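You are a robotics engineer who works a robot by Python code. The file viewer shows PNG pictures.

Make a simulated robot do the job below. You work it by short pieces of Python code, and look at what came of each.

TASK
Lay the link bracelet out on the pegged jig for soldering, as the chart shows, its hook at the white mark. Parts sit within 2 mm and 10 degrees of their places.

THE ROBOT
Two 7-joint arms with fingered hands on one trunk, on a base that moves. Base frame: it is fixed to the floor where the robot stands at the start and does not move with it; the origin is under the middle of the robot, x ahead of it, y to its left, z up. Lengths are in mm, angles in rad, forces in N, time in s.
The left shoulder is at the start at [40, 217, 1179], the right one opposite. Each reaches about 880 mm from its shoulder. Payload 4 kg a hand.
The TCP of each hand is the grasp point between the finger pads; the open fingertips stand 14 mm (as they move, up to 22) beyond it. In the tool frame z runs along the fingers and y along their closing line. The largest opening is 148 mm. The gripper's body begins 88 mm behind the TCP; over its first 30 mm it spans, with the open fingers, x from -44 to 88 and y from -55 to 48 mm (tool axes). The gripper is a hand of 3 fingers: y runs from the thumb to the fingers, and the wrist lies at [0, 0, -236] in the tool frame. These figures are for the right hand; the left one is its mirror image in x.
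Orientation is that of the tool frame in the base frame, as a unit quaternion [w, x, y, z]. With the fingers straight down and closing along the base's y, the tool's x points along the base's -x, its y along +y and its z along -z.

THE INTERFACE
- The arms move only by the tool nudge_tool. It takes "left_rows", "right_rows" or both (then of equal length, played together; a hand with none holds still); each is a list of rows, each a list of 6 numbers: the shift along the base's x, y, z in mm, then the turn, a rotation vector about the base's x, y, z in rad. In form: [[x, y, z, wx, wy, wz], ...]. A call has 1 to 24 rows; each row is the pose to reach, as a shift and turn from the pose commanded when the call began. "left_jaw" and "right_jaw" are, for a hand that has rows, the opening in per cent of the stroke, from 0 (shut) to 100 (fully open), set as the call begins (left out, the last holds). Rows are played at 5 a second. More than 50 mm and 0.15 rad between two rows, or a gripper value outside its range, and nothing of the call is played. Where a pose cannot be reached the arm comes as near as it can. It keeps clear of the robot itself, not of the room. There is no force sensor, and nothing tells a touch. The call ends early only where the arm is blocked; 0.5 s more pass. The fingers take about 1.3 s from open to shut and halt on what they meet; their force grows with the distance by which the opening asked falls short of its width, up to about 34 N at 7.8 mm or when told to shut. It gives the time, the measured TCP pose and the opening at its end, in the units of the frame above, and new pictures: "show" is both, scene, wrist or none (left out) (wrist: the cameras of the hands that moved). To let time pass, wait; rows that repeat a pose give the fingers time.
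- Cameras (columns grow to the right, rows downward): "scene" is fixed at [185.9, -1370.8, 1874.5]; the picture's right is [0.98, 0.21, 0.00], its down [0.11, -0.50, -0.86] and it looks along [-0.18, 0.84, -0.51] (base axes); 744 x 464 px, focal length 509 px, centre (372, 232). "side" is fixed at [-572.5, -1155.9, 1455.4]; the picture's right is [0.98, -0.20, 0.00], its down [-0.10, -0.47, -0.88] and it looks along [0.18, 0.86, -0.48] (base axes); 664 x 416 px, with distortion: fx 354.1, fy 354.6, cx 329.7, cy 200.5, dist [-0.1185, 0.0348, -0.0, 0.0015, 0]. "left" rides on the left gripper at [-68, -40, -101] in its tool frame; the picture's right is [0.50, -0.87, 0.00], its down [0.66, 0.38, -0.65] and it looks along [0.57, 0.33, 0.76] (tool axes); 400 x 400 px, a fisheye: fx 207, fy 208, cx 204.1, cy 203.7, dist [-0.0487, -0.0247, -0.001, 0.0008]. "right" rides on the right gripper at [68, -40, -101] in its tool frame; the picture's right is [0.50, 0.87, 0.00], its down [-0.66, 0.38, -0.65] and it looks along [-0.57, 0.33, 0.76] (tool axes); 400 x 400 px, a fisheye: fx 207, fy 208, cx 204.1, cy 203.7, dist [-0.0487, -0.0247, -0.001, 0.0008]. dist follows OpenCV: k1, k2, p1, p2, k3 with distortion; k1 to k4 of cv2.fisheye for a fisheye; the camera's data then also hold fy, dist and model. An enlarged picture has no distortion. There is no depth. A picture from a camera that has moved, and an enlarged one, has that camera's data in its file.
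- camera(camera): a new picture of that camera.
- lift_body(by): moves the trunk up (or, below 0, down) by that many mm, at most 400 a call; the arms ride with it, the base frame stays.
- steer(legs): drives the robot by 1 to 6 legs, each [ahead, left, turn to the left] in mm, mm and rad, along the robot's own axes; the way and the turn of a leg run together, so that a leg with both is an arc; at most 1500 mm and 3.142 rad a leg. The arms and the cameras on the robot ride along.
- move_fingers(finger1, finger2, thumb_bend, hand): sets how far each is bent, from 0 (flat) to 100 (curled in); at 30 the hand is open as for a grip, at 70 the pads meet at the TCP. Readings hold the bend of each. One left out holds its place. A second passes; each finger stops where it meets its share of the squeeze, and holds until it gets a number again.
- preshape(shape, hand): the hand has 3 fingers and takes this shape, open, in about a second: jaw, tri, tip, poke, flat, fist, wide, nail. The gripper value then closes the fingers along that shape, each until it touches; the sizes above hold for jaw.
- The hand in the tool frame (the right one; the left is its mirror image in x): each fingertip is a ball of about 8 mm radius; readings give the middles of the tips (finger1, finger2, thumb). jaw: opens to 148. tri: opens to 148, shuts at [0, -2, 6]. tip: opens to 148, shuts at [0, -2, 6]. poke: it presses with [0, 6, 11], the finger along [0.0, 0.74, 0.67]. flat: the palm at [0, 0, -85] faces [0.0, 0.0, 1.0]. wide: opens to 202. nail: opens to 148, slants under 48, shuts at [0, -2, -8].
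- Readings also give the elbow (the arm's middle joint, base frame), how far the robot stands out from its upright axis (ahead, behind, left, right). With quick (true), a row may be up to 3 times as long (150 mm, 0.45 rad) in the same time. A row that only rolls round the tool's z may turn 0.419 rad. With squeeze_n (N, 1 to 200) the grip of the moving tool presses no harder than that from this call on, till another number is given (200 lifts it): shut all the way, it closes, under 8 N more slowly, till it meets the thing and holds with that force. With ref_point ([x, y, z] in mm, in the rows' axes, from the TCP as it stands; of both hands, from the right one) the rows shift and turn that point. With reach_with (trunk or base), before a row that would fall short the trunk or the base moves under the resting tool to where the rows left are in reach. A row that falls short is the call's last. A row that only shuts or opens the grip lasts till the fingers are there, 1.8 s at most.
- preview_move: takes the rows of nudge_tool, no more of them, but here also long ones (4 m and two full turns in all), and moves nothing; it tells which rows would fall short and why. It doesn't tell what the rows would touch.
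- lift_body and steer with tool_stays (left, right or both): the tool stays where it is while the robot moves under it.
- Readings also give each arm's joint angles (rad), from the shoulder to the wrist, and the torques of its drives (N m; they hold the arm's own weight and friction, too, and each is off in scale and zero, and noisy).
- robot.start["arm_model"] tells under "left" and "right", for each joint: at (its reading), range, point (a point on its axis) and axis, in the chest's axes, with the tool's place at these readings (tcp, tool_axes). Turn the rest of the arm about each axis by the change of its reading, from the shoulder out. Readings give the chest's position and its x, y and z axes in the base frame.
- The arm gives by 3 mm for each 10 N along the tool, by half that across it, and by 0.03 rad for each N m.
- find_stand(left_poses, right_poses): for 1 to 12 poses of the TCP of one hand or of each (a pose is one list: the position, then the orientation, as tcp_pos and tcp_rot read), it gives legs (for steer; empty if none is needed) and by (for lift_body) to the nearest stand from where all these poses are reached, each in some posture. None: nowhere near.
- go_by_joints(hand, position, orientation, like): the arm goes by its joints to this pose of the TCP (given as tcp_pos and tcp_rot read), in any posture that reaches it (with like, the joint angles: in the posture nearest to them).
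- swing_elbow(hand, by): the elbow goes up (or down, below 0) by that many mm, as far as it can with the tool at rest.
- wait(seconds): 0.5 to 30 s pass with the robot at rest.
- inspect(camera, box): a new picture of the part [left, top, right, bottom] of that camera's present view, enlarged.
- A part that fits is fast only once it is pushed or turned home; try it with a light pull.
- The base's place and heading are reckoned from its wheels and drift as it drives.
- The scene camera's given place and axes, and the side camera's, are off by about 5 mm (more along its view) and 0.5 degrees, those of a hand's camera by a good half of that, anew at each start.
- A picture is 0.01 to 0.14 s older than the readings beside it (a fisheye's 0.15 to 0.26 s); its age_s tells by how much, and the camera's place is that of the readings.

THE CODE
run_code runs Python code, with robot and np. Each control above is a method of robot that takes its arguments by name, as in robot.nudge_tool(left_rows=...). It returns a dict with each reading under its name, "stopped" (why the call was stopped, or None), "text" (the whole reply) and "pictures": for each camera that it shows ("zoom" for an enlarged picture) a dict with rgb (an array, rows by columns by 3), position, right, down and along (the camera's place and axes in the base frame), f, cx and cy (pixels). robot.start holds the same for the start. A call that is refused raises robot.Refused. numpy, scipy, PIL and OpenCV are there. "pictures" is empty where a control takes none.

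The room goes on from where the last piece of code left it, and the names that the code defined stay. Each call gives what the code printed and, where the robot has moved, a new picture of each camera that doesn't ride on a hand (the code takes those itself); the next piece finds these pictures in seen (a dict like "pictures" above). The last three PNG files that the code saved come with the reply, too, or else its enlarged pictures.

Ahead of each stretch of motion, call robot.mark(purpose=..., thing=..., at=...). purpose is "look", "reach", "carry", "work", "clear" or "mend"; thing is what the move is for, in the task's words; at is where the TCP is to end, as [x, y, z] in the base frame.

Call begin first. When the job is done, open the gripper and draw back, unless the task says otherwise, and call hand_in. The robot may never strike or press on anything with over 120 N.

Request:
begin()

```text
The code runs in /workdir/runs/start0.
time: 0.0
left_tcp_pos: [330.4, 311.3, 1129.4]
left_tcp_rot: [0.0, 0.0, 1.0, 0.0]
left_finger_gap: 147.8
left_shape: jaw
left_bend: [30.0, 30.0, 30.0]
left_fingertips: [[-70.8, 41.2, 6.2], [70.8, 40.6, 5.7], [-0.6, -82.0, 6.2]]
left_joint angles: [1.89, 1.124, -1.234, 2.201, -2.117, 2.59, -1.421]
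left_joint torques: [10.26, -3.32, 5.11, -2.88, -0.09, 0.07, -0.23]
left_elbow: [209.9, 533.3, 1247.1]
right_tcp_pos: [450.1, -49.0, 1062.1]
right_tcp_rot: [-0.001, 0.001, 1.0, 0.0]
right_finger_gap: 147.8
right_shape: jaw
right_bend: [30.0, 30.0, 30.0]
right_fingertips: [[71.4, 41.4, 6.4], [-71.5, 41.0, 6.5], [0.6, -81.4, 5.7]]
right_joint angles: [1.768, 0.365, -1.445, 1.791, -2.08, 2.128, 2.295]
right_joint torques: [17.02, -0.99, 6.85, -0.58, -0.07, 0.02, -0.18]
right_elbow: [383.6, -320.4, 1253.6]
trunk travel left (down, up): [-350.0, 156.0]
robot x, y, heading: [1.1, -1.4, -0.0]
stands out: [533.0, 276.0, 607.0, 377.0]
chest position: [5.2, 0.9, 1178.6]
chest axes: [[1.0, 0.0, -0.0041], [0.0, 1.0, -0.0013], [0.0041, 0.0013, 1.0]]
at 0 s; pictures: scene, side
```

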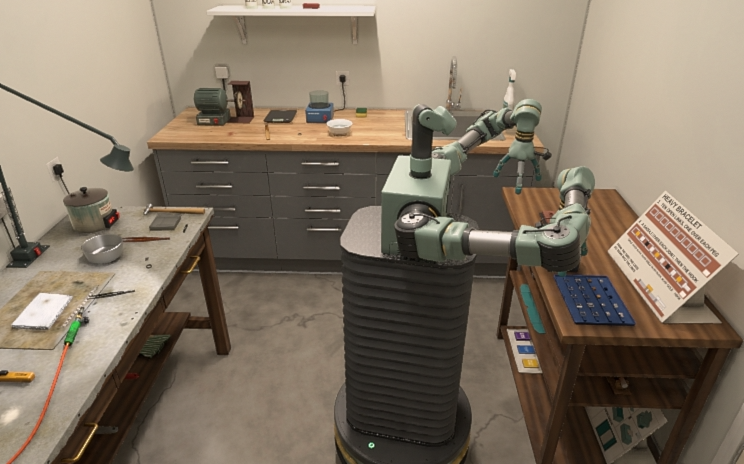

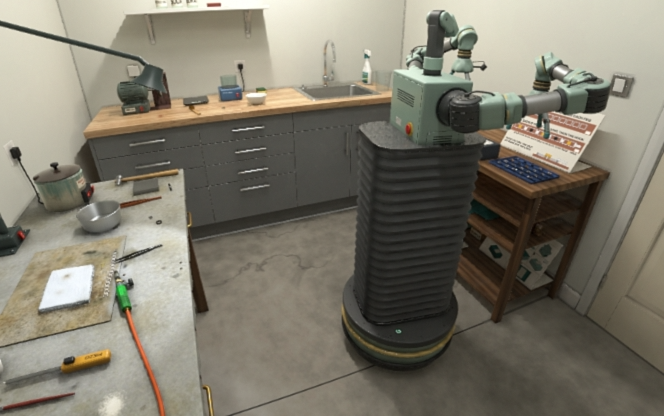

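```python
from PIL import Image
import cv2, json
def save(p,name,scale=1):
    im=Image.fromarray(np.asarray(p['rgb']).astype(np.uint8))
    if scale!=1: im=im.resize((int(im.width*scale),int(im.height*scale)),Image.LANCZOS)
    im.save(name)
print(robot.start.keys())
r=robot.inspect(camera='scene',box=[600,180,744,330]); save(r['pictures']['zoom'],'chart.png'); print(r['text']); print({k:(v if k!='rgb' else v.shape) for k,v in r['pictures']['zoom'].items()})
r=robot.camera(camera='right'); save(r['pictures']['right'],'r.png',2); print({k:(v if k!='rgb' else v.shape) for k,v in r['pictures']['right'].items()})
r=robot.camera(camera='left'); save(r['pictures']['left'],'l.png',2)
print(robot.start['arm_model'])
```

```text
dict_keys(['stopped', 'text', 'time', 'left_tcp_pos', 'left_tcp_rot', 'left_finger_gap', 'left_shape', 'left_bend', 'left_fingertips', 'left_joint angles', 'left_joint torques', 'left_elbow', 'right_tcp_pos', 'right_tcp_rot', 'right_finger_gap', 'right_shape', 'right_bend', 'right_fingertips', 'right_joint angles', 'right_joint torques', 'right_elbow', 'trunk travel left (down, up)', 'robot x, y, heading', 'stands out', 'chest position', 'chest axes', 'pictures', 'arm_model'])
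3.09 times; it has an f, cx and cy of its own
{'position': array([  185.9, -1370.8,  1874.5]), 'right': array([0.9768, 0.214 , 0.    ]), 'down': array([ 0.1094, -0.4993, -0.8595]), 'along': array([-0.1839,  0.8396, -0.5111]), 'f': 1575.5, 'cx': -406.7, 'cy': 160.9, 'age_s': 0.041, 'rgb': (464, 744, 3)}
{'position': array([ 381.9,  -87.6, 1162.8]), 'right': array([-0.4976,  0.8673,  0.0024]), 'down': array([0.6581, 0.3757, 0.6525]), 'along': array([ 0.5651,  0.3264, -0.7577]), 'f': 207.0, 'cx': 204.1, 'cy': 203.7, 'fy': 208.0, 'dist': array([-0.0487, -0.0247, -0.001 ,  0.0008]), 'model': 'fisheye', 'age_s': 0.195, 'rgb': (400, 400, 3)}
{'left': {'at': [1.88967, 1.12329, -1.23342, 2.20016, -2.11778, 2.59077, -1.42052], 'range': [[-1.15192, 2.96706], [-0.40143, 2.56563], [-2.56563, 2.56563], [0.03491, 2.51327], [-2.86234, 2.86234], [-2.86234, 2.86234], [-3.00197, 3.00197]], 'point': [[35.2, 144.9, 1.2], [35.2, 215.1, 1.2], [80.1, 313.8, 16.4], [206.2, 532.0, 69.3], [257.5, 470.1, 117.7], [319.0, 307.4, 191.4], [319.4, 307.5, 136.4]], 'axis': [[0.0, -1.0, -0.0013], [-0.3173, -0.0012, 0.9483], [-0.4104, -0.9013, -0.1385], [0.5823, -0.1422, -0.8004], [-0.3257, 0.8613, -0.39], [0.1257, 0.8556, 0.5021], [-0.007, -0.0012, 1.0]], 'slides': [False, False, False, False, False, False, False], 'tcp': [320.7, 307.7, -44.3], 'tool_axes': [[-1.0, -0.0004, -0.007], [-0.0004, 1.0, 0.0012], [0.007, 0.0012, -1.0]]}, 'right': {'at': [1.76837, 0.36477, -1.44513, 1.79141, -2.08026, 2.12721, 2.29563], 'range': [[-1.15192, 2.96706], [-0.40143, 2.56563], [-2.56563, 2.56563], [0.03491, 2.51327], [-2.86234, 2.86234], [-2.86234, 2.86234], [-3.00197, 3.00197]], 'point': [[35.2, -147.9, 0.8], [35.2, -218.0, 0.7], [135.5, -257.2, 21.1], [379.1, -320.6, 74.7], [418.2, -237.6, 94.8], [439.7, -52.1, 123.0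], [440.0, -51.9, 68.0]], 'axis': [[0.0, -1.0, -0.0013], [0.2003, 0.0012, -0.9797], [0.9153, -0.3569, 0.1867], [-0.2425, -0.1184, 0.9629], [0.1136, 0.9822, 0.1493], [-0.5692, 0.6513, -0.5018], [0.0062, 0.0029, -1.0]], 'slides': [False, False, False, False, False, False, False], 'tcp': [441.1, -51.4, -112.7], 'tool_axes': [[-1.0, 0.0029, -0.0062], [0.0028, 1.0, 0.0029], [0.0062, 0.0029, -1.0]]}}
at 0 s; pictures: chart.png, r.png, l.png
```

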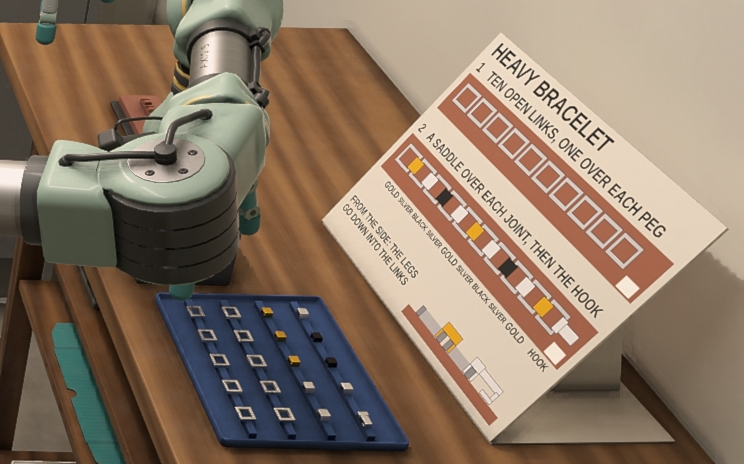

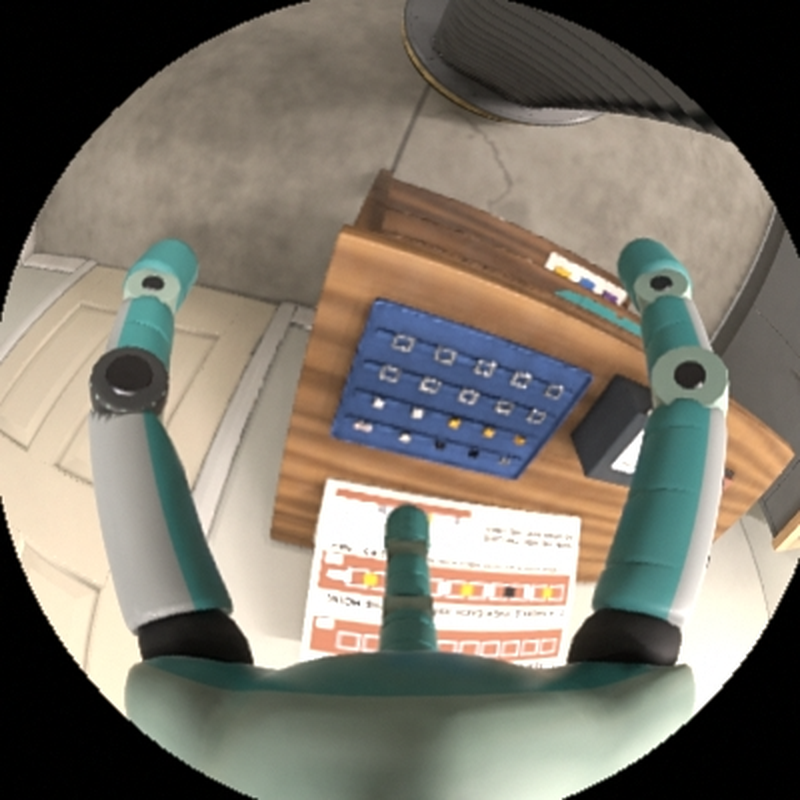

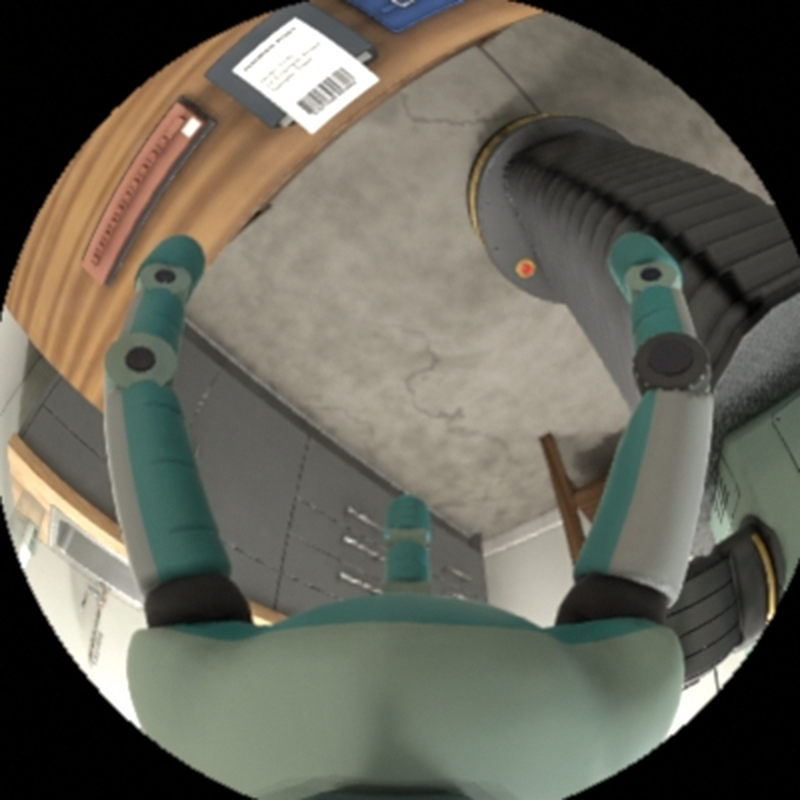

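```python
Z={}
def zoom(cam,box,name,scale=1):
    r=robot.inspect(camera=cam,box=box); p=r['pictures']['zoom']; Z[name]=p; save(p,name+'.png',scale); print(name,r['text'][:100],p['rgb'].shape); return p
zoom('scene',[606,240,706,325],'c1',1.6)
zoom('scene',[550,268,645,330],'tray1',1.6)
zoom('left',[30,35,120,155],'jig1',2)
```

```text
c1 5.46 times; it has an f, cx and cy of its own (464, 744, 3)
tray1 7.48 times; it has an f, cx and cy of its own (464, 744, 3)
jig1 1.02 times; it has an f, cx and cy of its own (400, 400, 3)
at 0 s; pictures: c1.png, tray1.png, jig1.png
```

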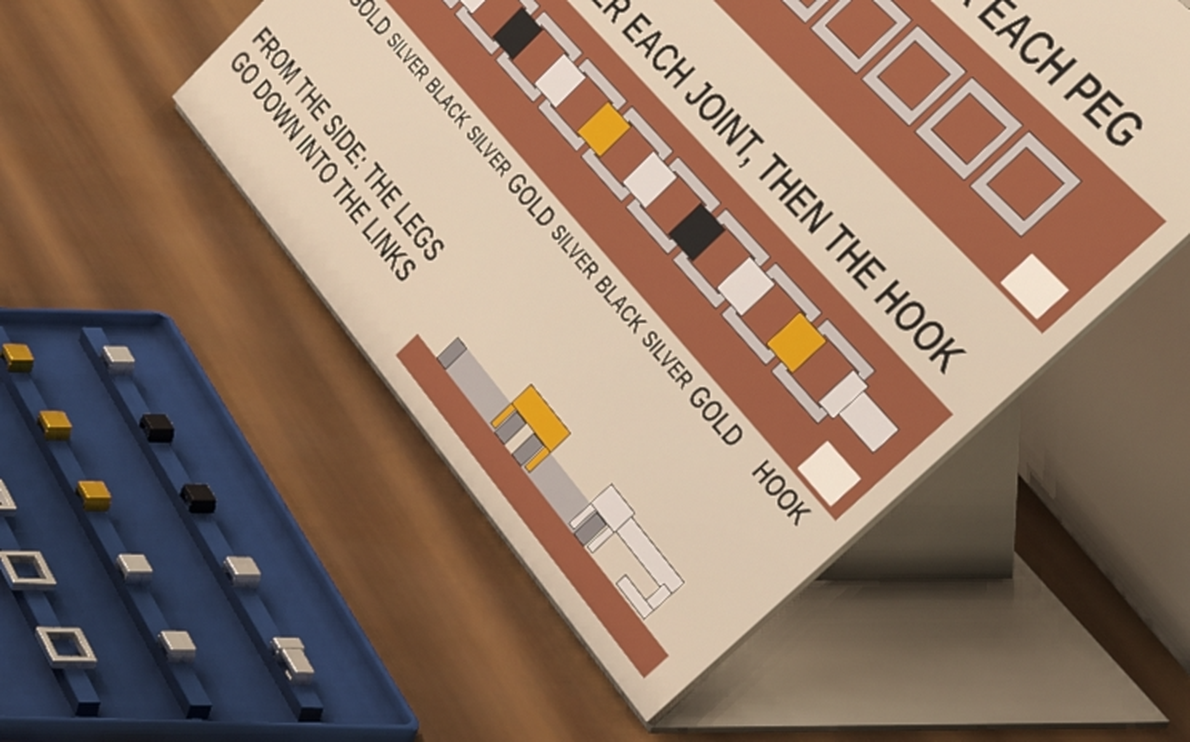

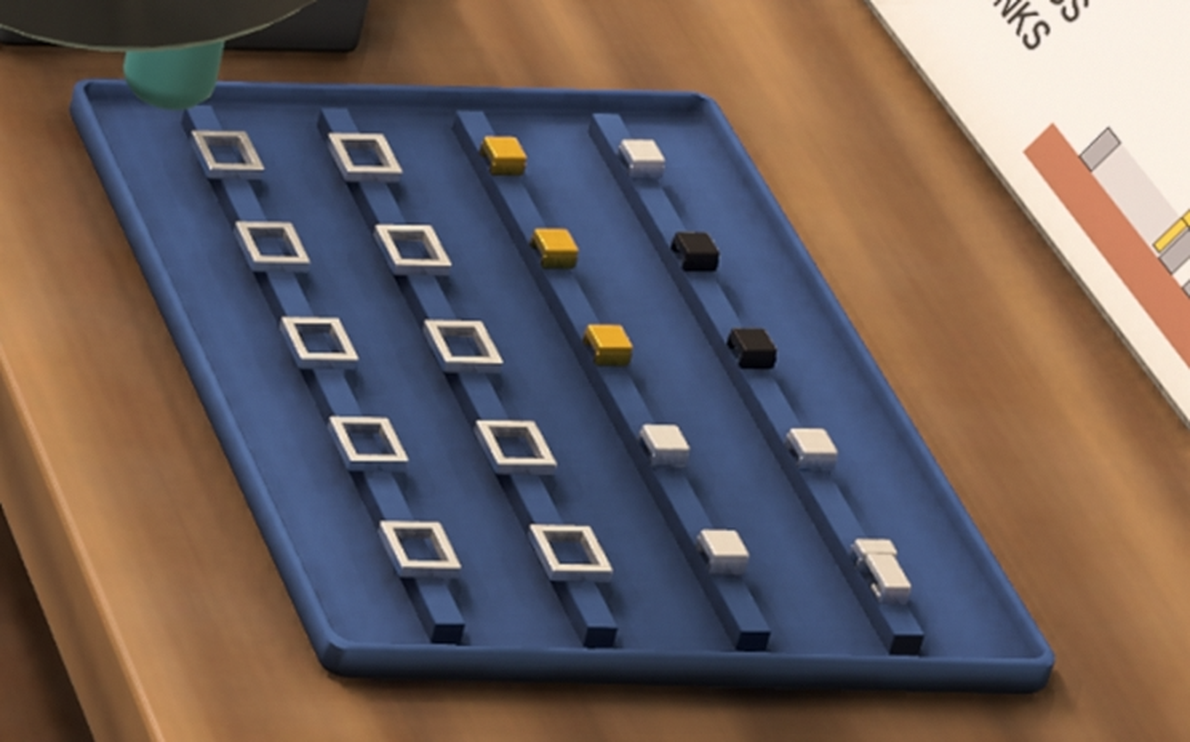

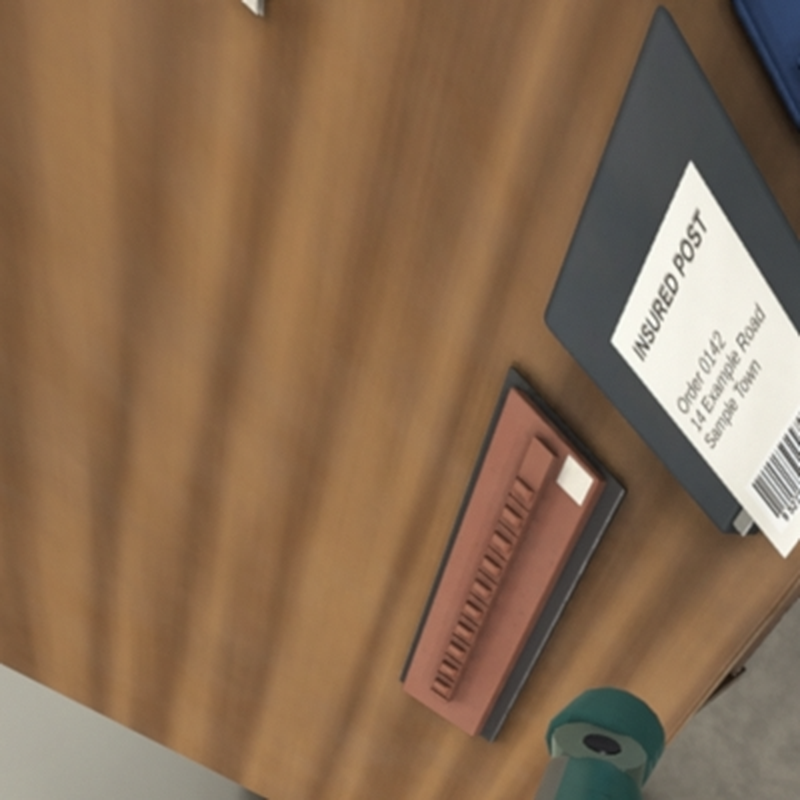

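```python
p=zoom('scene',[600,186,742,328],'c0')
# rectify chart using several zoom tiles
def proj(p,X):
    X=np.atleast_2d(np.asarray(X,float)); d=X-p['position']
    x=d@p['right'];y=d@p['down'];z=d@p['along']
    if p.get('model')=='fisheye':
        r=np.hypot(x,y);th=np.arctan2(r,z);k=p['dist']
        td=th*(1+k[0]*th**2+k[1]*th**4+k[2]*th**6+k[3]*th**8)
        s=td/np.maximum(r,1e-9)
        return np.c_[p['f']*x*s+p['cx'],p.get('fy',p['f'])*y*s+p['cy']]
    a=x/z;b=y/z
    if 'dist' in p and p['dist'] is not None:
        k1,k2,p1,p2,k3=p['dist'];r2=a*a+b*b;g=1+k1*r2+k2*r2**2+k3*r2**3
        a,b=a*g+2*p1*a*b+p2*(r2+2*a*a),b*g+p1*(r2+2*b*b)+2*p2*a*b
    return np.c_[p['f']*a+p['cx'],p.get('fy',p['f'])*b+p['cy']]
def ray(p,uv):
    uv=np.atleast_2d(np.asarray(uv,float))
    a=(uv[:,0]-p['cx'])/p['f'];b=(uv[:,1]-p['cy'])/p.get('fy',p['f'])
    if p.get('model')=='fisheye':
        td=np.hypot(a,b);th=td.copy();k=p['dist']
        for i in range(30):
            f=th*(1+k[0]*th**2+k[1]*th**4+k[2]*th**6+k[3]*th**8)-td
            df=1+3*k[0]*th**2+5*k[1]*th**4+7*k[2]*th**6+9*k[3]*th**8
            th=th-f/df
        s=np.sin(th)/np.maximum(td,1e-9)
        v=np.c_[a*s,b*s,np.cos(th)]
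    else:
        if 'dist' in p and p['dist'] is not None:
            o=cv2.undistortPoints(np.c_[a,b][:,None,:],np.eye(3),np.array(p['dist']))[:,0];a,b=o[:,0],o[:,1]
        v=np.c_[a,b,np.ones(len(a))]
    d=v[:,0:1]*p['right']+v[:,1:2]*p['down']+v[:,2:3]*p['along']
    return d/np.linalg.norm(d,axis=1,keepdims=True)
def onz(p,uv,z):
    d=ray(p,uv);t=(z-p['position'][2])/d[:,2];return p['position']+d*t[:,None]
def tri(obs):
    A=np.zeros((3,3));b=np.zeros(3)
    for p,uv in obs:
        d=ray(p,uv)[0];M=np.eye(3)-np.outer(d,d);A+=M;b+=M@p['position']
    X=np.linalg.solve(A,b);return X,[np.round(proj(p,X)[0]-uv,1) for p,uv in obs]
p=zoom('scene',[622,272,668,322],'c2',2)
p=zoom('scene',[605,298,640,328],'hook1',1.5)
p=zoom('right',[160,140,300,245],'tray_r',2.5)
```

```text
c0 3.27 times; it has an f, cx and cy of its own (464, 744, 3)
c2 9.28 times; it has an f, cx and cy of its own (464, 744, 3)
hook1 15.47 times; it has an f, cx and cy of its own (464, 744, 3)
tray_r 2.56 times; it has an f, cx and cy of its own (400, 400, 3)
at 0 s; pictures: c2.png, hook1.png, tray_r.png
```

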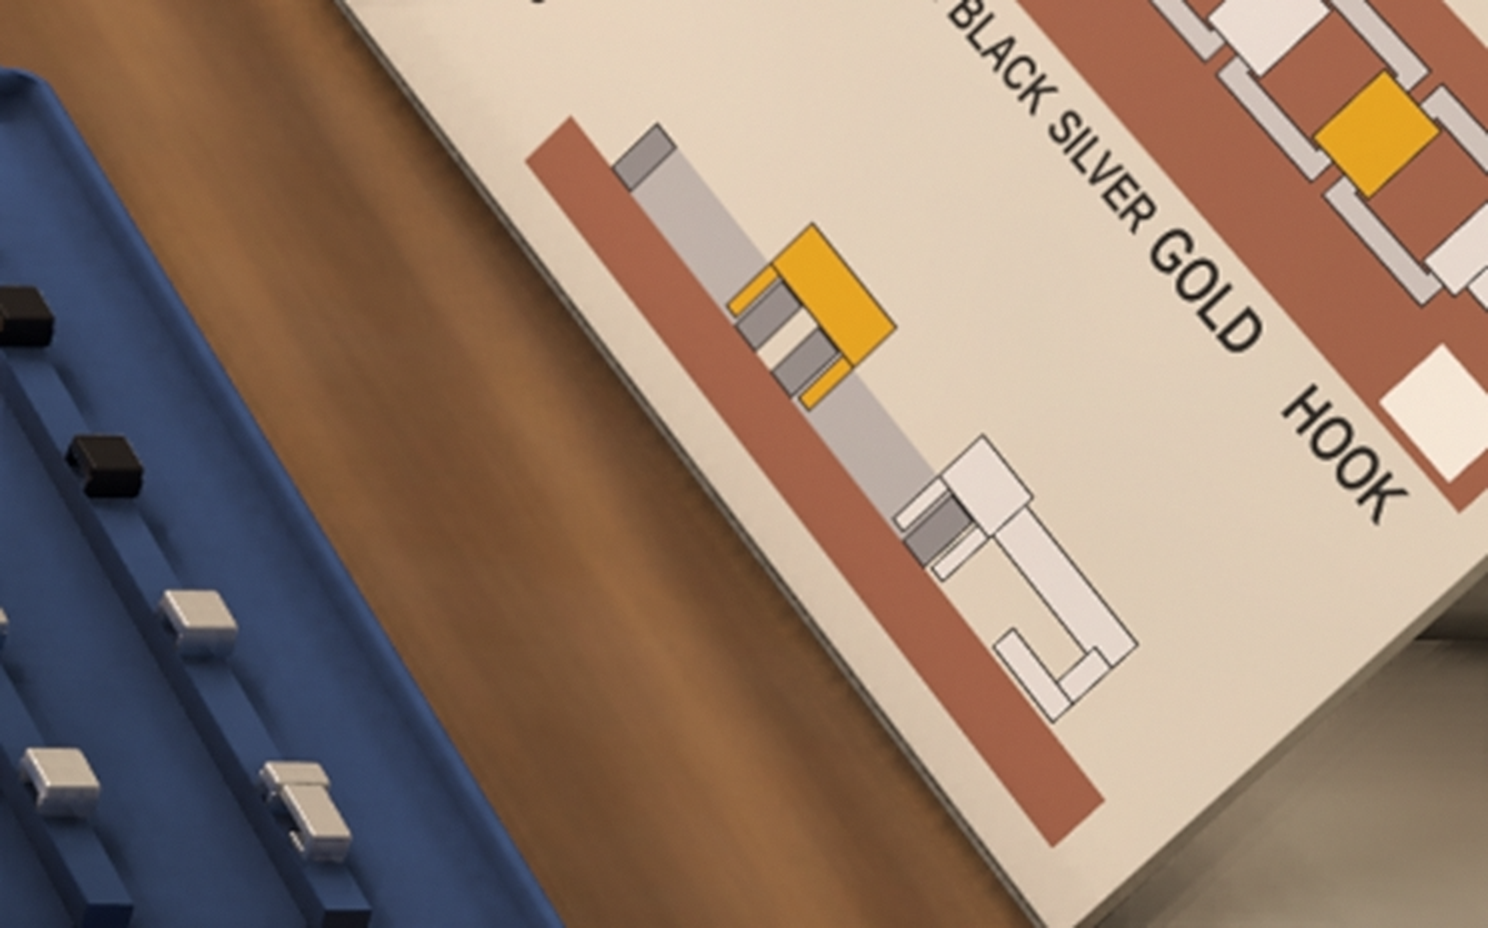

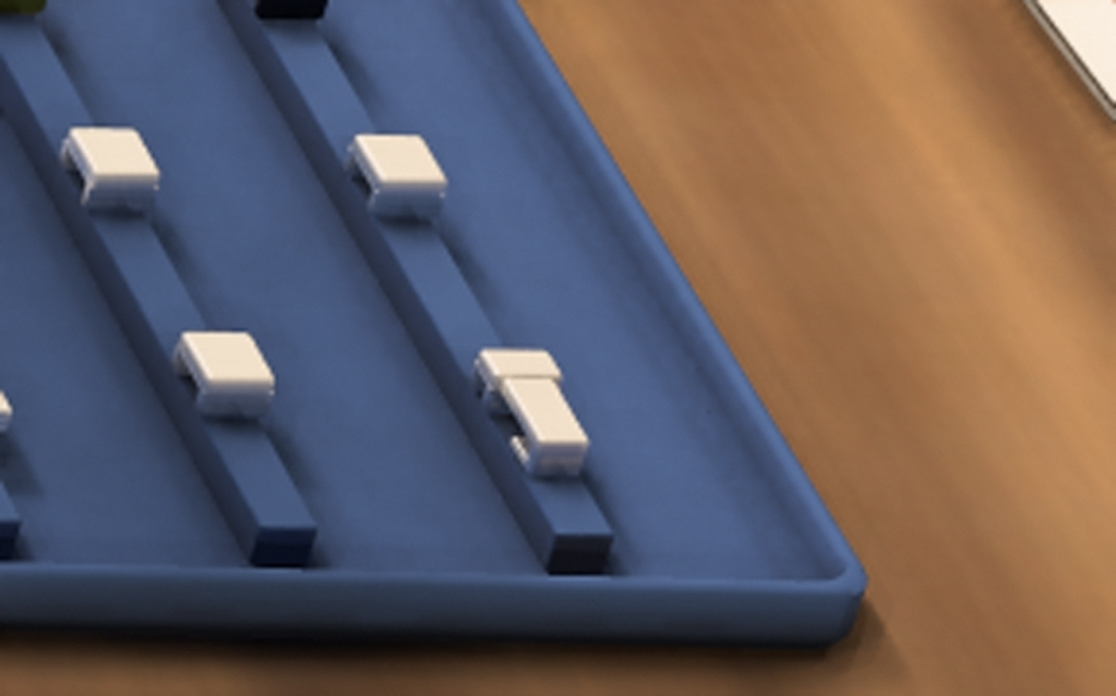

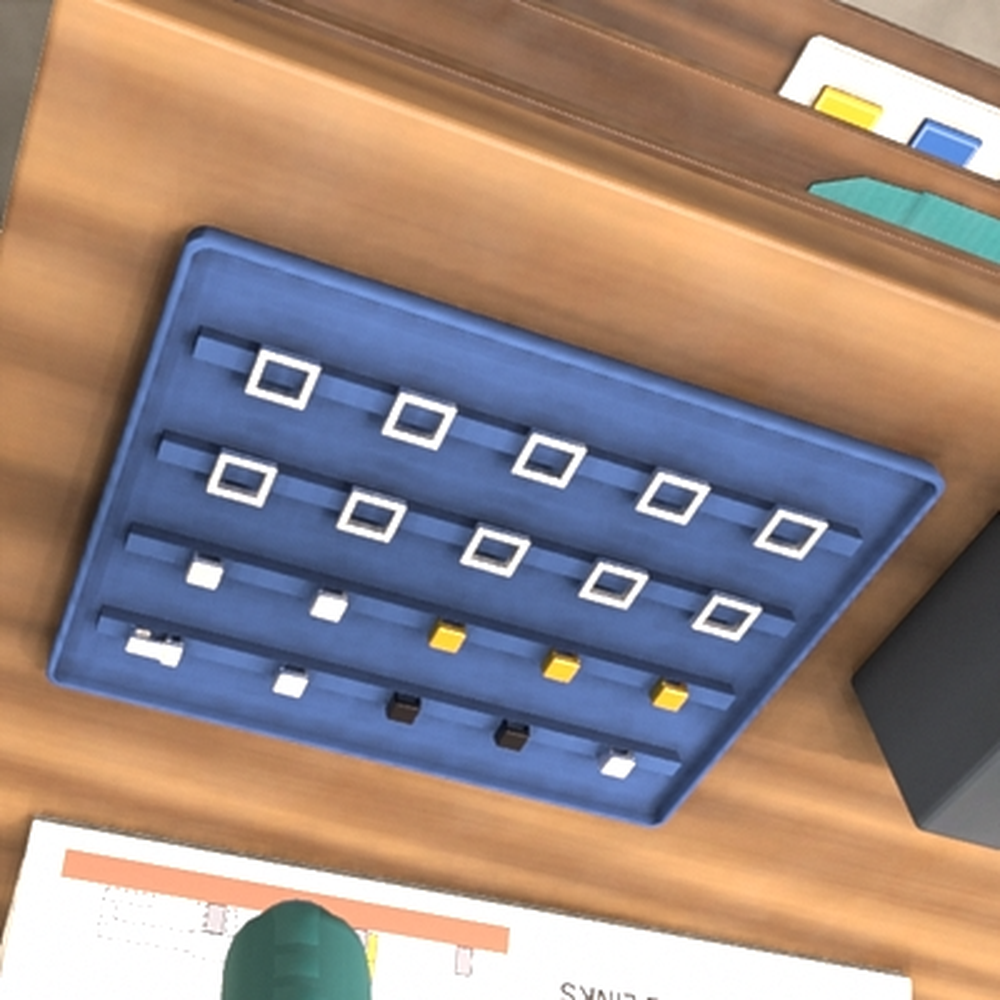

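```python
np.set_printoptions(precision=2,suppress=True,linewidth=160)
def u(px,s): return (np.array(px,float)+0.5)/s-0.5
tr=Z['tray_r'];ts=Z['tray1']
L_r=[[(283,379),(420,420),(549,461),(673,498),(790,535)],[(242,479),(371,516),(494,551),(613,585),(726,617)],[(204,573),(329,606),(447,638),(561,668),(670,697)],[(165,652),(290,683),(403,711),(512,738),(618,765)]]
L_s=[[(420,545),(369,437),(319,337),(272,242),(228,150)],[(570,548),(516,442),(463,341),(413,244),(366,152)],[(723,543),(664,437),(608,337),(555,241),(504,149)],[(876,548),(812,441),(752,341),(695,245),(642,152)]]
for a,b in zip(L_r,L_s):
    for x,y in zip(a,b):
        print(tri([(tr,u(x,2.5)),(ts,u(y,1.6))]))
p=zoom('left',[35,40,115,150],'jig2',2.5)
p=zoom('scene',[520,190,600,260],'jig3',1.6)
p=zoom('side',[470,120,570,200],'side1',1.6)
```

```text
(array([574.49,  17.9 , 811.96]), [array([-0.4,  1.6]), array([-2.6,  0.9])])
(array([566.64,  63.11, 811.74]), [array([-0.6,  1.9]), array([-3.3,  1.2])])
(array([559.28, 108.6 , 810.66]), [array([-0.4,  1.4]), array([-2.4,  0.9])])
(array([552.  , 154.98, 808.56]), [array([-0.5,  1.5]), array([-2.5,  0.9])])
(array([544.99, 201.41, 807.04]), [array([-0.5,  1.3]), array([-2.3,  0.8])])
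(array([613.8 ,  24.84, 812.29]), [array([-0.2,  1.2]), array([-2. ,  0.9])])
(array([606.41,  69.89, 811.61]), [array([-0.2,  1.3]), array([-2.1,  1. ])])
(array([598.71, 114.87, 810.97]), [array([-0.2,  1.2]), array([-2.,  1.])])
(array([591.43, 161.09, 809.64]), [array([-0.2,  1.2]), array([-2.,  1.])])
(array([584.41, 207.66, 807.83]), [array([-0.2,  1.3]), array([-2.1,  1.2])])
(array([652.89,  31.25, 815.76]), [array([-0.1,  1. ]), array([-1.5,  0.9])])
(array([645.4 ,  76.73, 814.75]), [array([-0.1,  1. ]), array([-1.5,  0.9])])
(array([638.07, 121.89, 813.79]), [array([-0. ,  0.7]), array([-1. ,  0.7])])
(array([630.95, 167.97, 812.22]), [array([-0. ,  0.7]), array([-1. ,  0.7])])
(array([623.82, 214.31, 810.65]), [array([-0. ,  0.6]), array([-0.9,  0.6])])
(array([691.73,  35.58, 817.38]), [array([-0.,  1.]), array([-1.5,  1.1])])
(array([684.86,  83.45, 815.  ]), [array([-0. ,  0.7]), array([-0.9,  0.7])])
(array([677.28, 128.35, 814.09]), [array([0. , 0.5]), array([-0.7,  0.5])])
(array([669.89, 173.83, 812.93]), [array([0. , 0.4]), array([-0.5,  0.4])])
(array([663.26, 220.97, 811.14]), [array([0. , 0.4]), array([-0.4,  0.4])])
jig2 1.04 times; it has an f, cx and cy of its own (400, 400, 3)
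jig3 6.63 times; it has an f, cx and cy of its own (464, 744, 3)
side1 4.91 times; it has an f, cx and cy of its own (415, 664, 3)
at 0 s; pictures: jig2.png, jig3.png, side1.png
```

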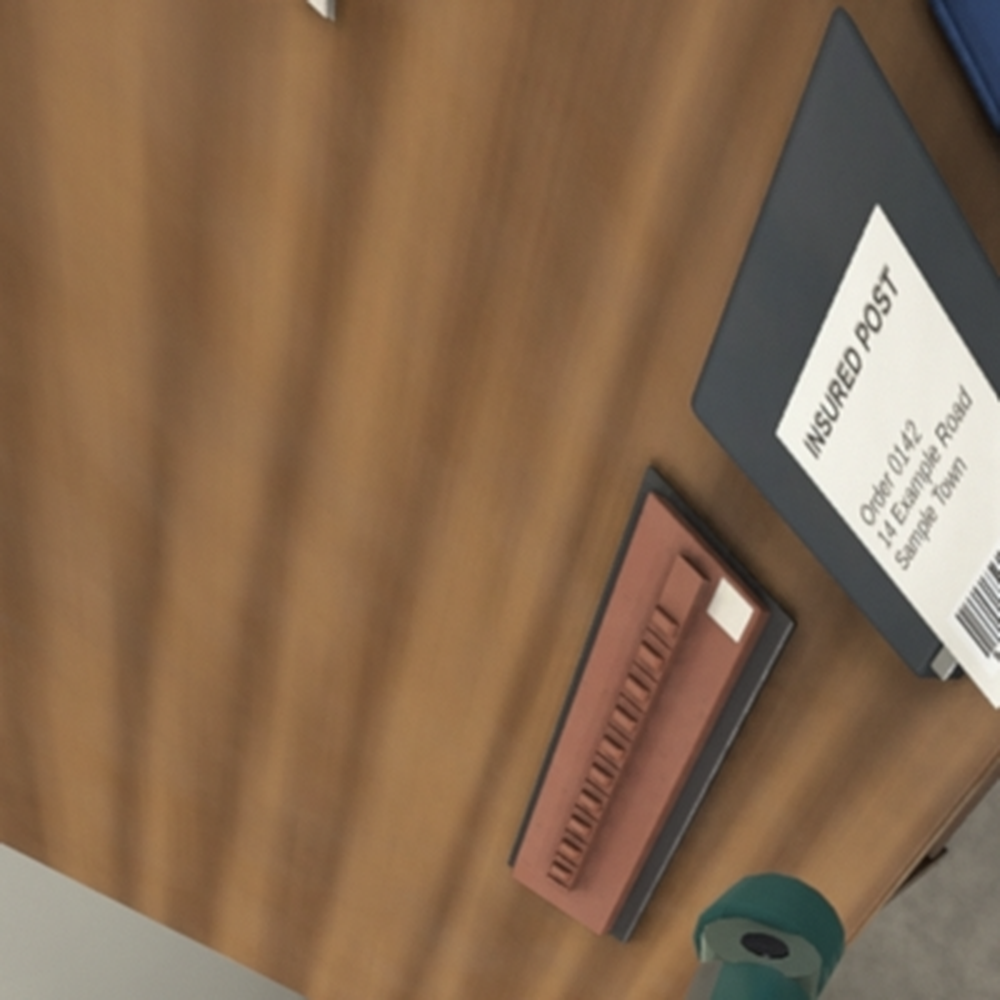

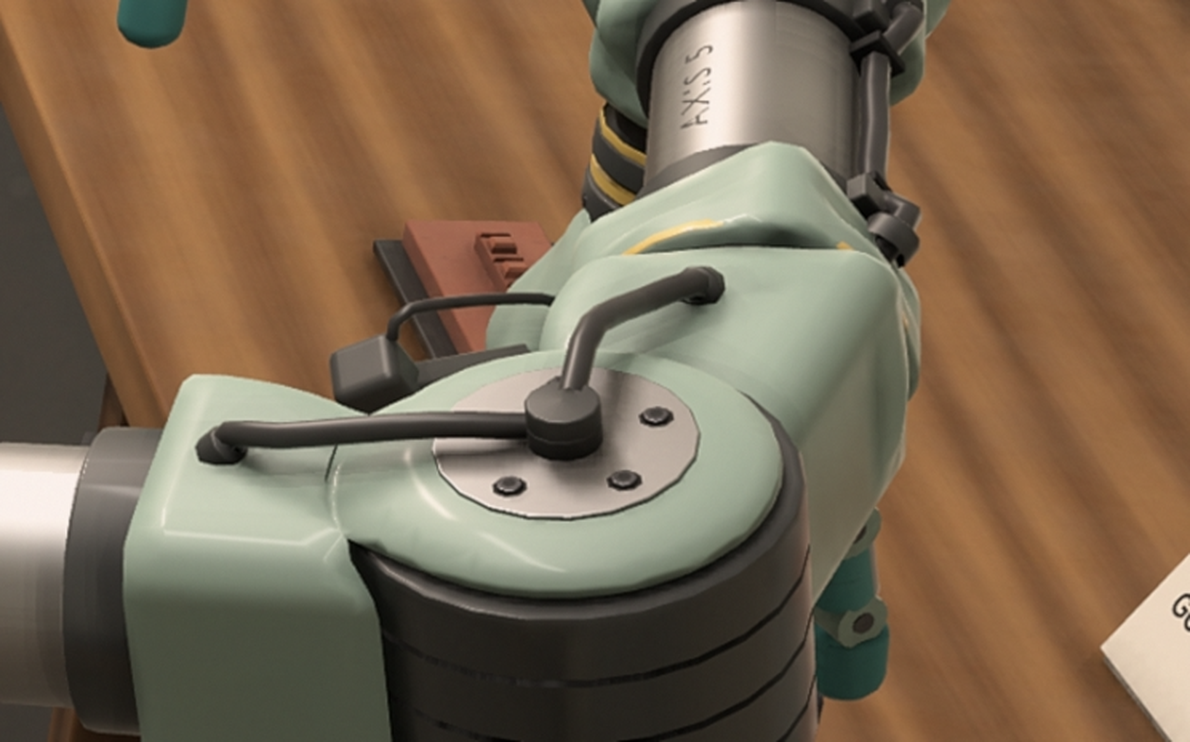

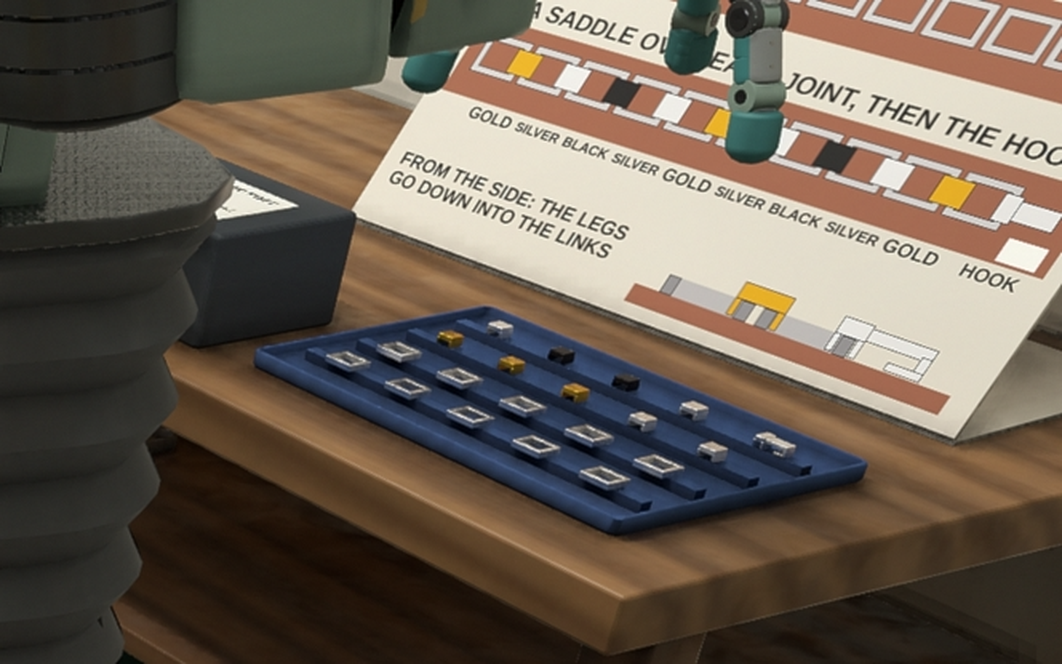

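```python
j=Z['jig2'];s3=Z['jig3'];sd=Z['side1']
print('jig corner far-left top front',tri([(j,u((608,935),2.5)),(s3,u((407,222),1.6))]))
print('jig corner far-left top back',tri([(j,u((512,873),2.5)),(s3,u((537,223),1.6))]))
print('base corner',tri([(j,u((622,941),2.5)),(s3,u((373,241),1.6))]))
for z in (815,825):
    print(z,onz(j,u([(652,492),(766,612),(608,935),(512,873),(690,568),(560,882),(730,610)],2.5),z))
# box
print('box', tri([(j,u((838,8),2.5)),(sd,u((354,210),1.6))]))
for z in (860,870):
    print(z,onz(j,u([(838,8),(692,405),(920,675)],2.5),z))
# chart corners
c=Z['c0']
Image.fromarray(c['rgb']).resize((1488,928),Image.LANCZOS).save('c0.png')
p=zoom('right',[150,235,300,335],'chart_r',2.5)
p=zoom('side',[495,95,615,180],'side2',2)
```

```text
jig corner far-left top front (array([486.09, 688.01, 823.59]), [array([-2.9, -2.3]), array([-7.6, -0.5])])
jig corner far-left top back (array([541.19, 706.07, 819.06]), [array([-2.5, -1.4]), array([-4.8,  0.7])])
base corner (array([478.78, 699.9 , 807.48]), [array([-1.1, -0.9]), array([-3.2, -0.3])])
815 [[586.39 448.39 815.  ]
 [531.83 437.69 815.  ]
 [483.   696.7  815.  ]
 [539.36 709.32 815.  ]
 [562.07 457.4  815.  ]
 [519.6  686.73 815.  ]
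 [542.11 453.94 815.  ]]
825 [[581.86 444.13 825.  ]
 [528.61 433.68 825.  ]
 [480.95 686.46 825.  ]
 [535.96 698.77 825.  ]
 [558.12 452.92 825.  ]
 [516.68 676.73 825.  ]
 [538.64 449.54 825.  ]]
box (array([586.05, 273.14, 879.98]), [array([ -3.2, -14.5]), array([-5.1,  1.4])])
860 [[591.98 275.52 860.  ]
 [570.66 391.25 860.  ]
 [463.38 371.92 860.  ]]
870 [[586.75 275.4  870.  ]
 [566.   388.01 870.  ]
 [461.61 369.2  870.  ]]
chart_r 2.02 times; it has an f, cx and cy of its own (400, 400, 3)
side2 4.48 times; it has an f, cx and cy of its own (415, 664, 3)
at 0 s; pictures: c0.png, chart_r.png, side2.png
```

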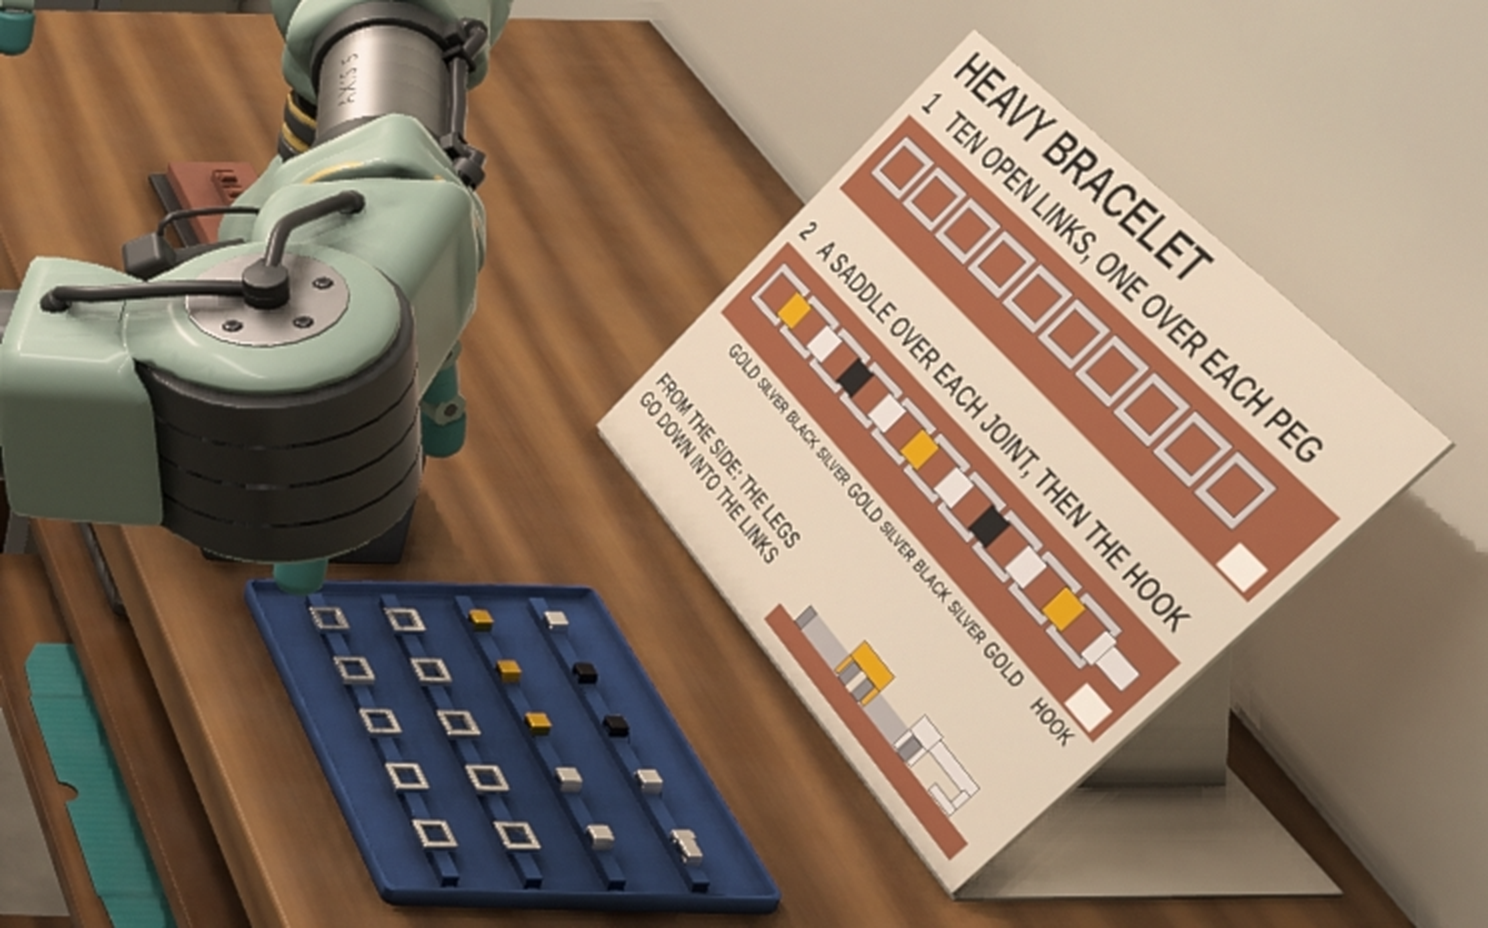

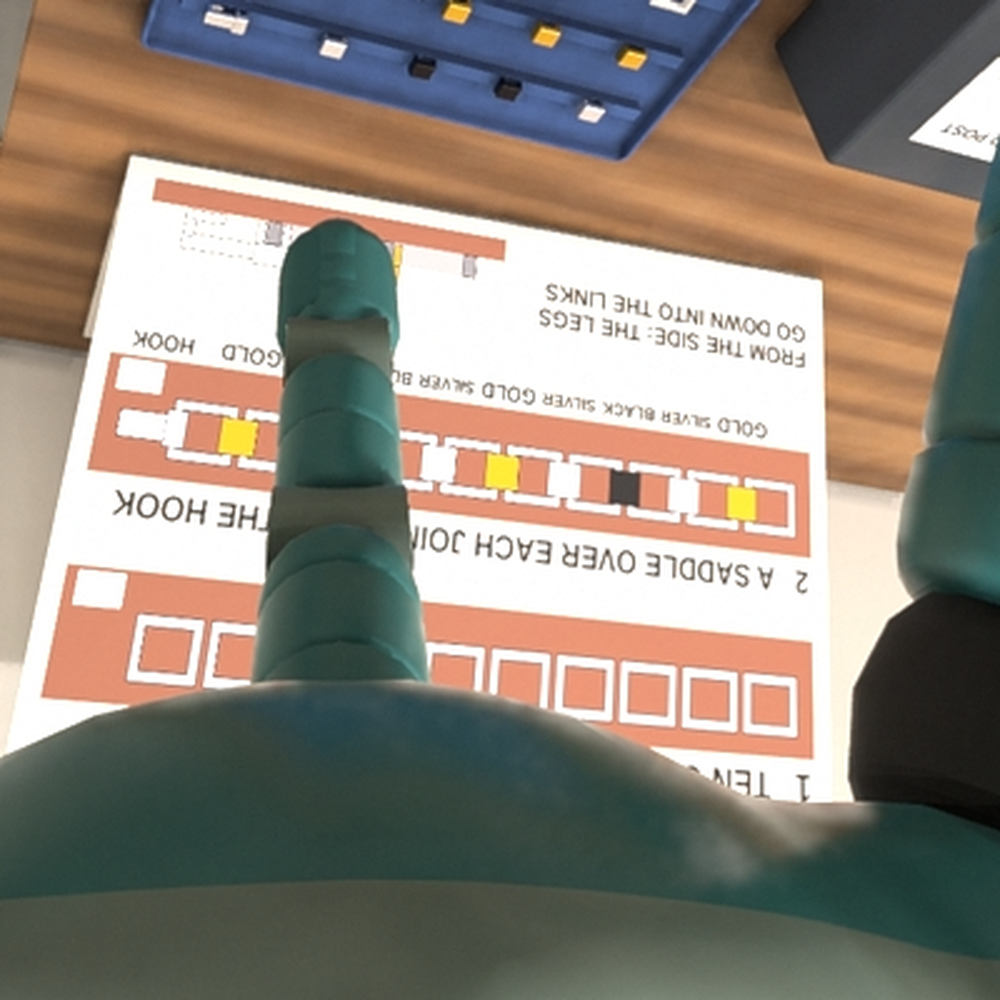

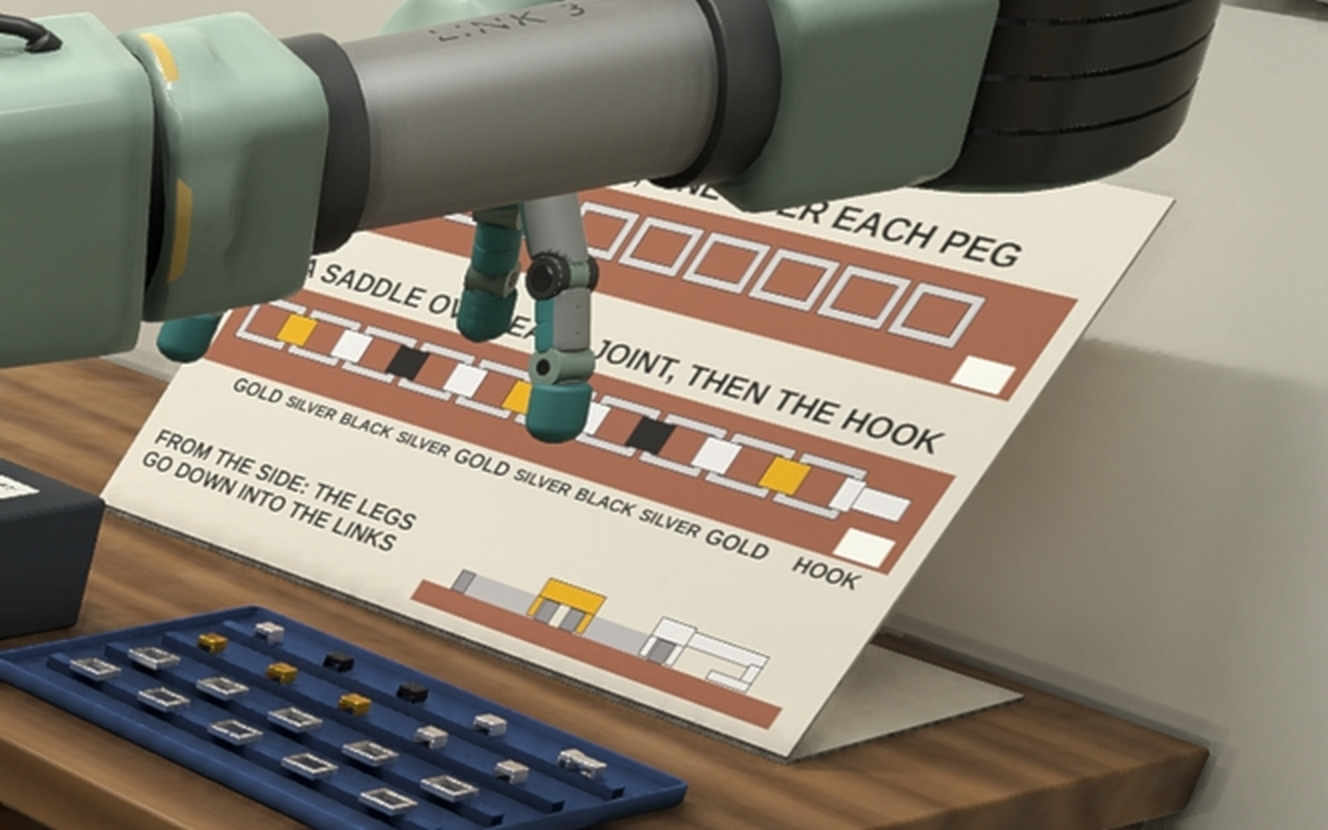

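```python
c=Z['c0'];s2=Z['side2'];cr=Z['chart_r']
BL=tri([(c,u((598,428),2)),(cr,u((822,280),2.5))]);BR=tri([(c,u((954,893),2)),(cr,u((129,155),2.5))]);TR=tri([(c,u((1452,442),2)),(s2,u((1172,200),2))])
print(BL,BR,TR)
BL=BL[0];BR=BR[0]
# rectify via rays of the scene camera
cor=ray(c,u([(598,428),(954,893),(1452,442),(975,31)],2))
# parallelogram: P0+P2=P1+P3
A=np.c_[cor[0],-cor[1],cor[2]];t=np.linalg.solve(A,cor[3]);P=np.array([cor[0]*t[0],cor[1]*t[1],cor[2]*t[2],cor[3]])
sc=np.linalg.norm(BR-c['position'])/np.linalg.norm(P[1]);P=P*sc+c['position'];print(P,np.linalg.norm(P[1]-P[0]),np.linalg.norm(P[3]-P[0]))
ex=(P[1]-P[0]);W=np.linalg.norm(ex);ex/=W;ey=(P[3]-P[0]);H=np.linalg.norm(ey);ey/=H;print(ex@ey,ex,ey)
def rect(p,O,ex,ey,x0,x1,y0,y1,s):
    xs=np.arange(x0,x1,1/s);ys=np.arange(y0,y1,1/s);X,Y=np.meshgrid(xs,ys)
    Pp=O+X.reshape(-1,1)*ex+Y.reshape(-1,1)*ey
    uv=proj(p,Pp).astype(np.float32)
    return cv2.remap(np.ascontiguousarray(p['rgb']),uv[:,0].reshape(X.shape),uv[:,1].reshape(X.shape),cv2.INTER_CUBIC)
Image.fromarray(rect(Z['c0'],P[3],ex,-ey,0,W,0,H,4)).save('cr0.png')
Image.fromarray(rect(Z['c2'],P[3],ex,-ey,150,W,H-70,H,10)).save('cr1.png')
Image.fromarray(rect(Z['c1'],P[3],ex,-ey,150,W,H-150,H-60,10)).save('cr2.png')
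```

```text
(array([728.07, 459.63, 793.39]), [array([ 0.4, -1.1]), array([-0.4, -0.8])]) (array([816.62,  33.52, 805.63]), [array([-0.4,  0.3]), array([0. , 0.5])]) (array([ 951.55,   53.81, 1074.64]), [array([-0.6, -2.3]), array([0.9, 2. ])])
[[ 720.27  433.58  807.36]
 [ 816.9    33.7   806.02]
 [ 960.51   68.3  1064.26]
 [ 863.88  468.18 1065.6 ]] 411.3920039443134 297.50704330605987
-0.002469863897314827 [ 0.23 -0.97 -0.  ] [0.48 0.12 0.87]
at 0 s; pictures: cr0.png
```

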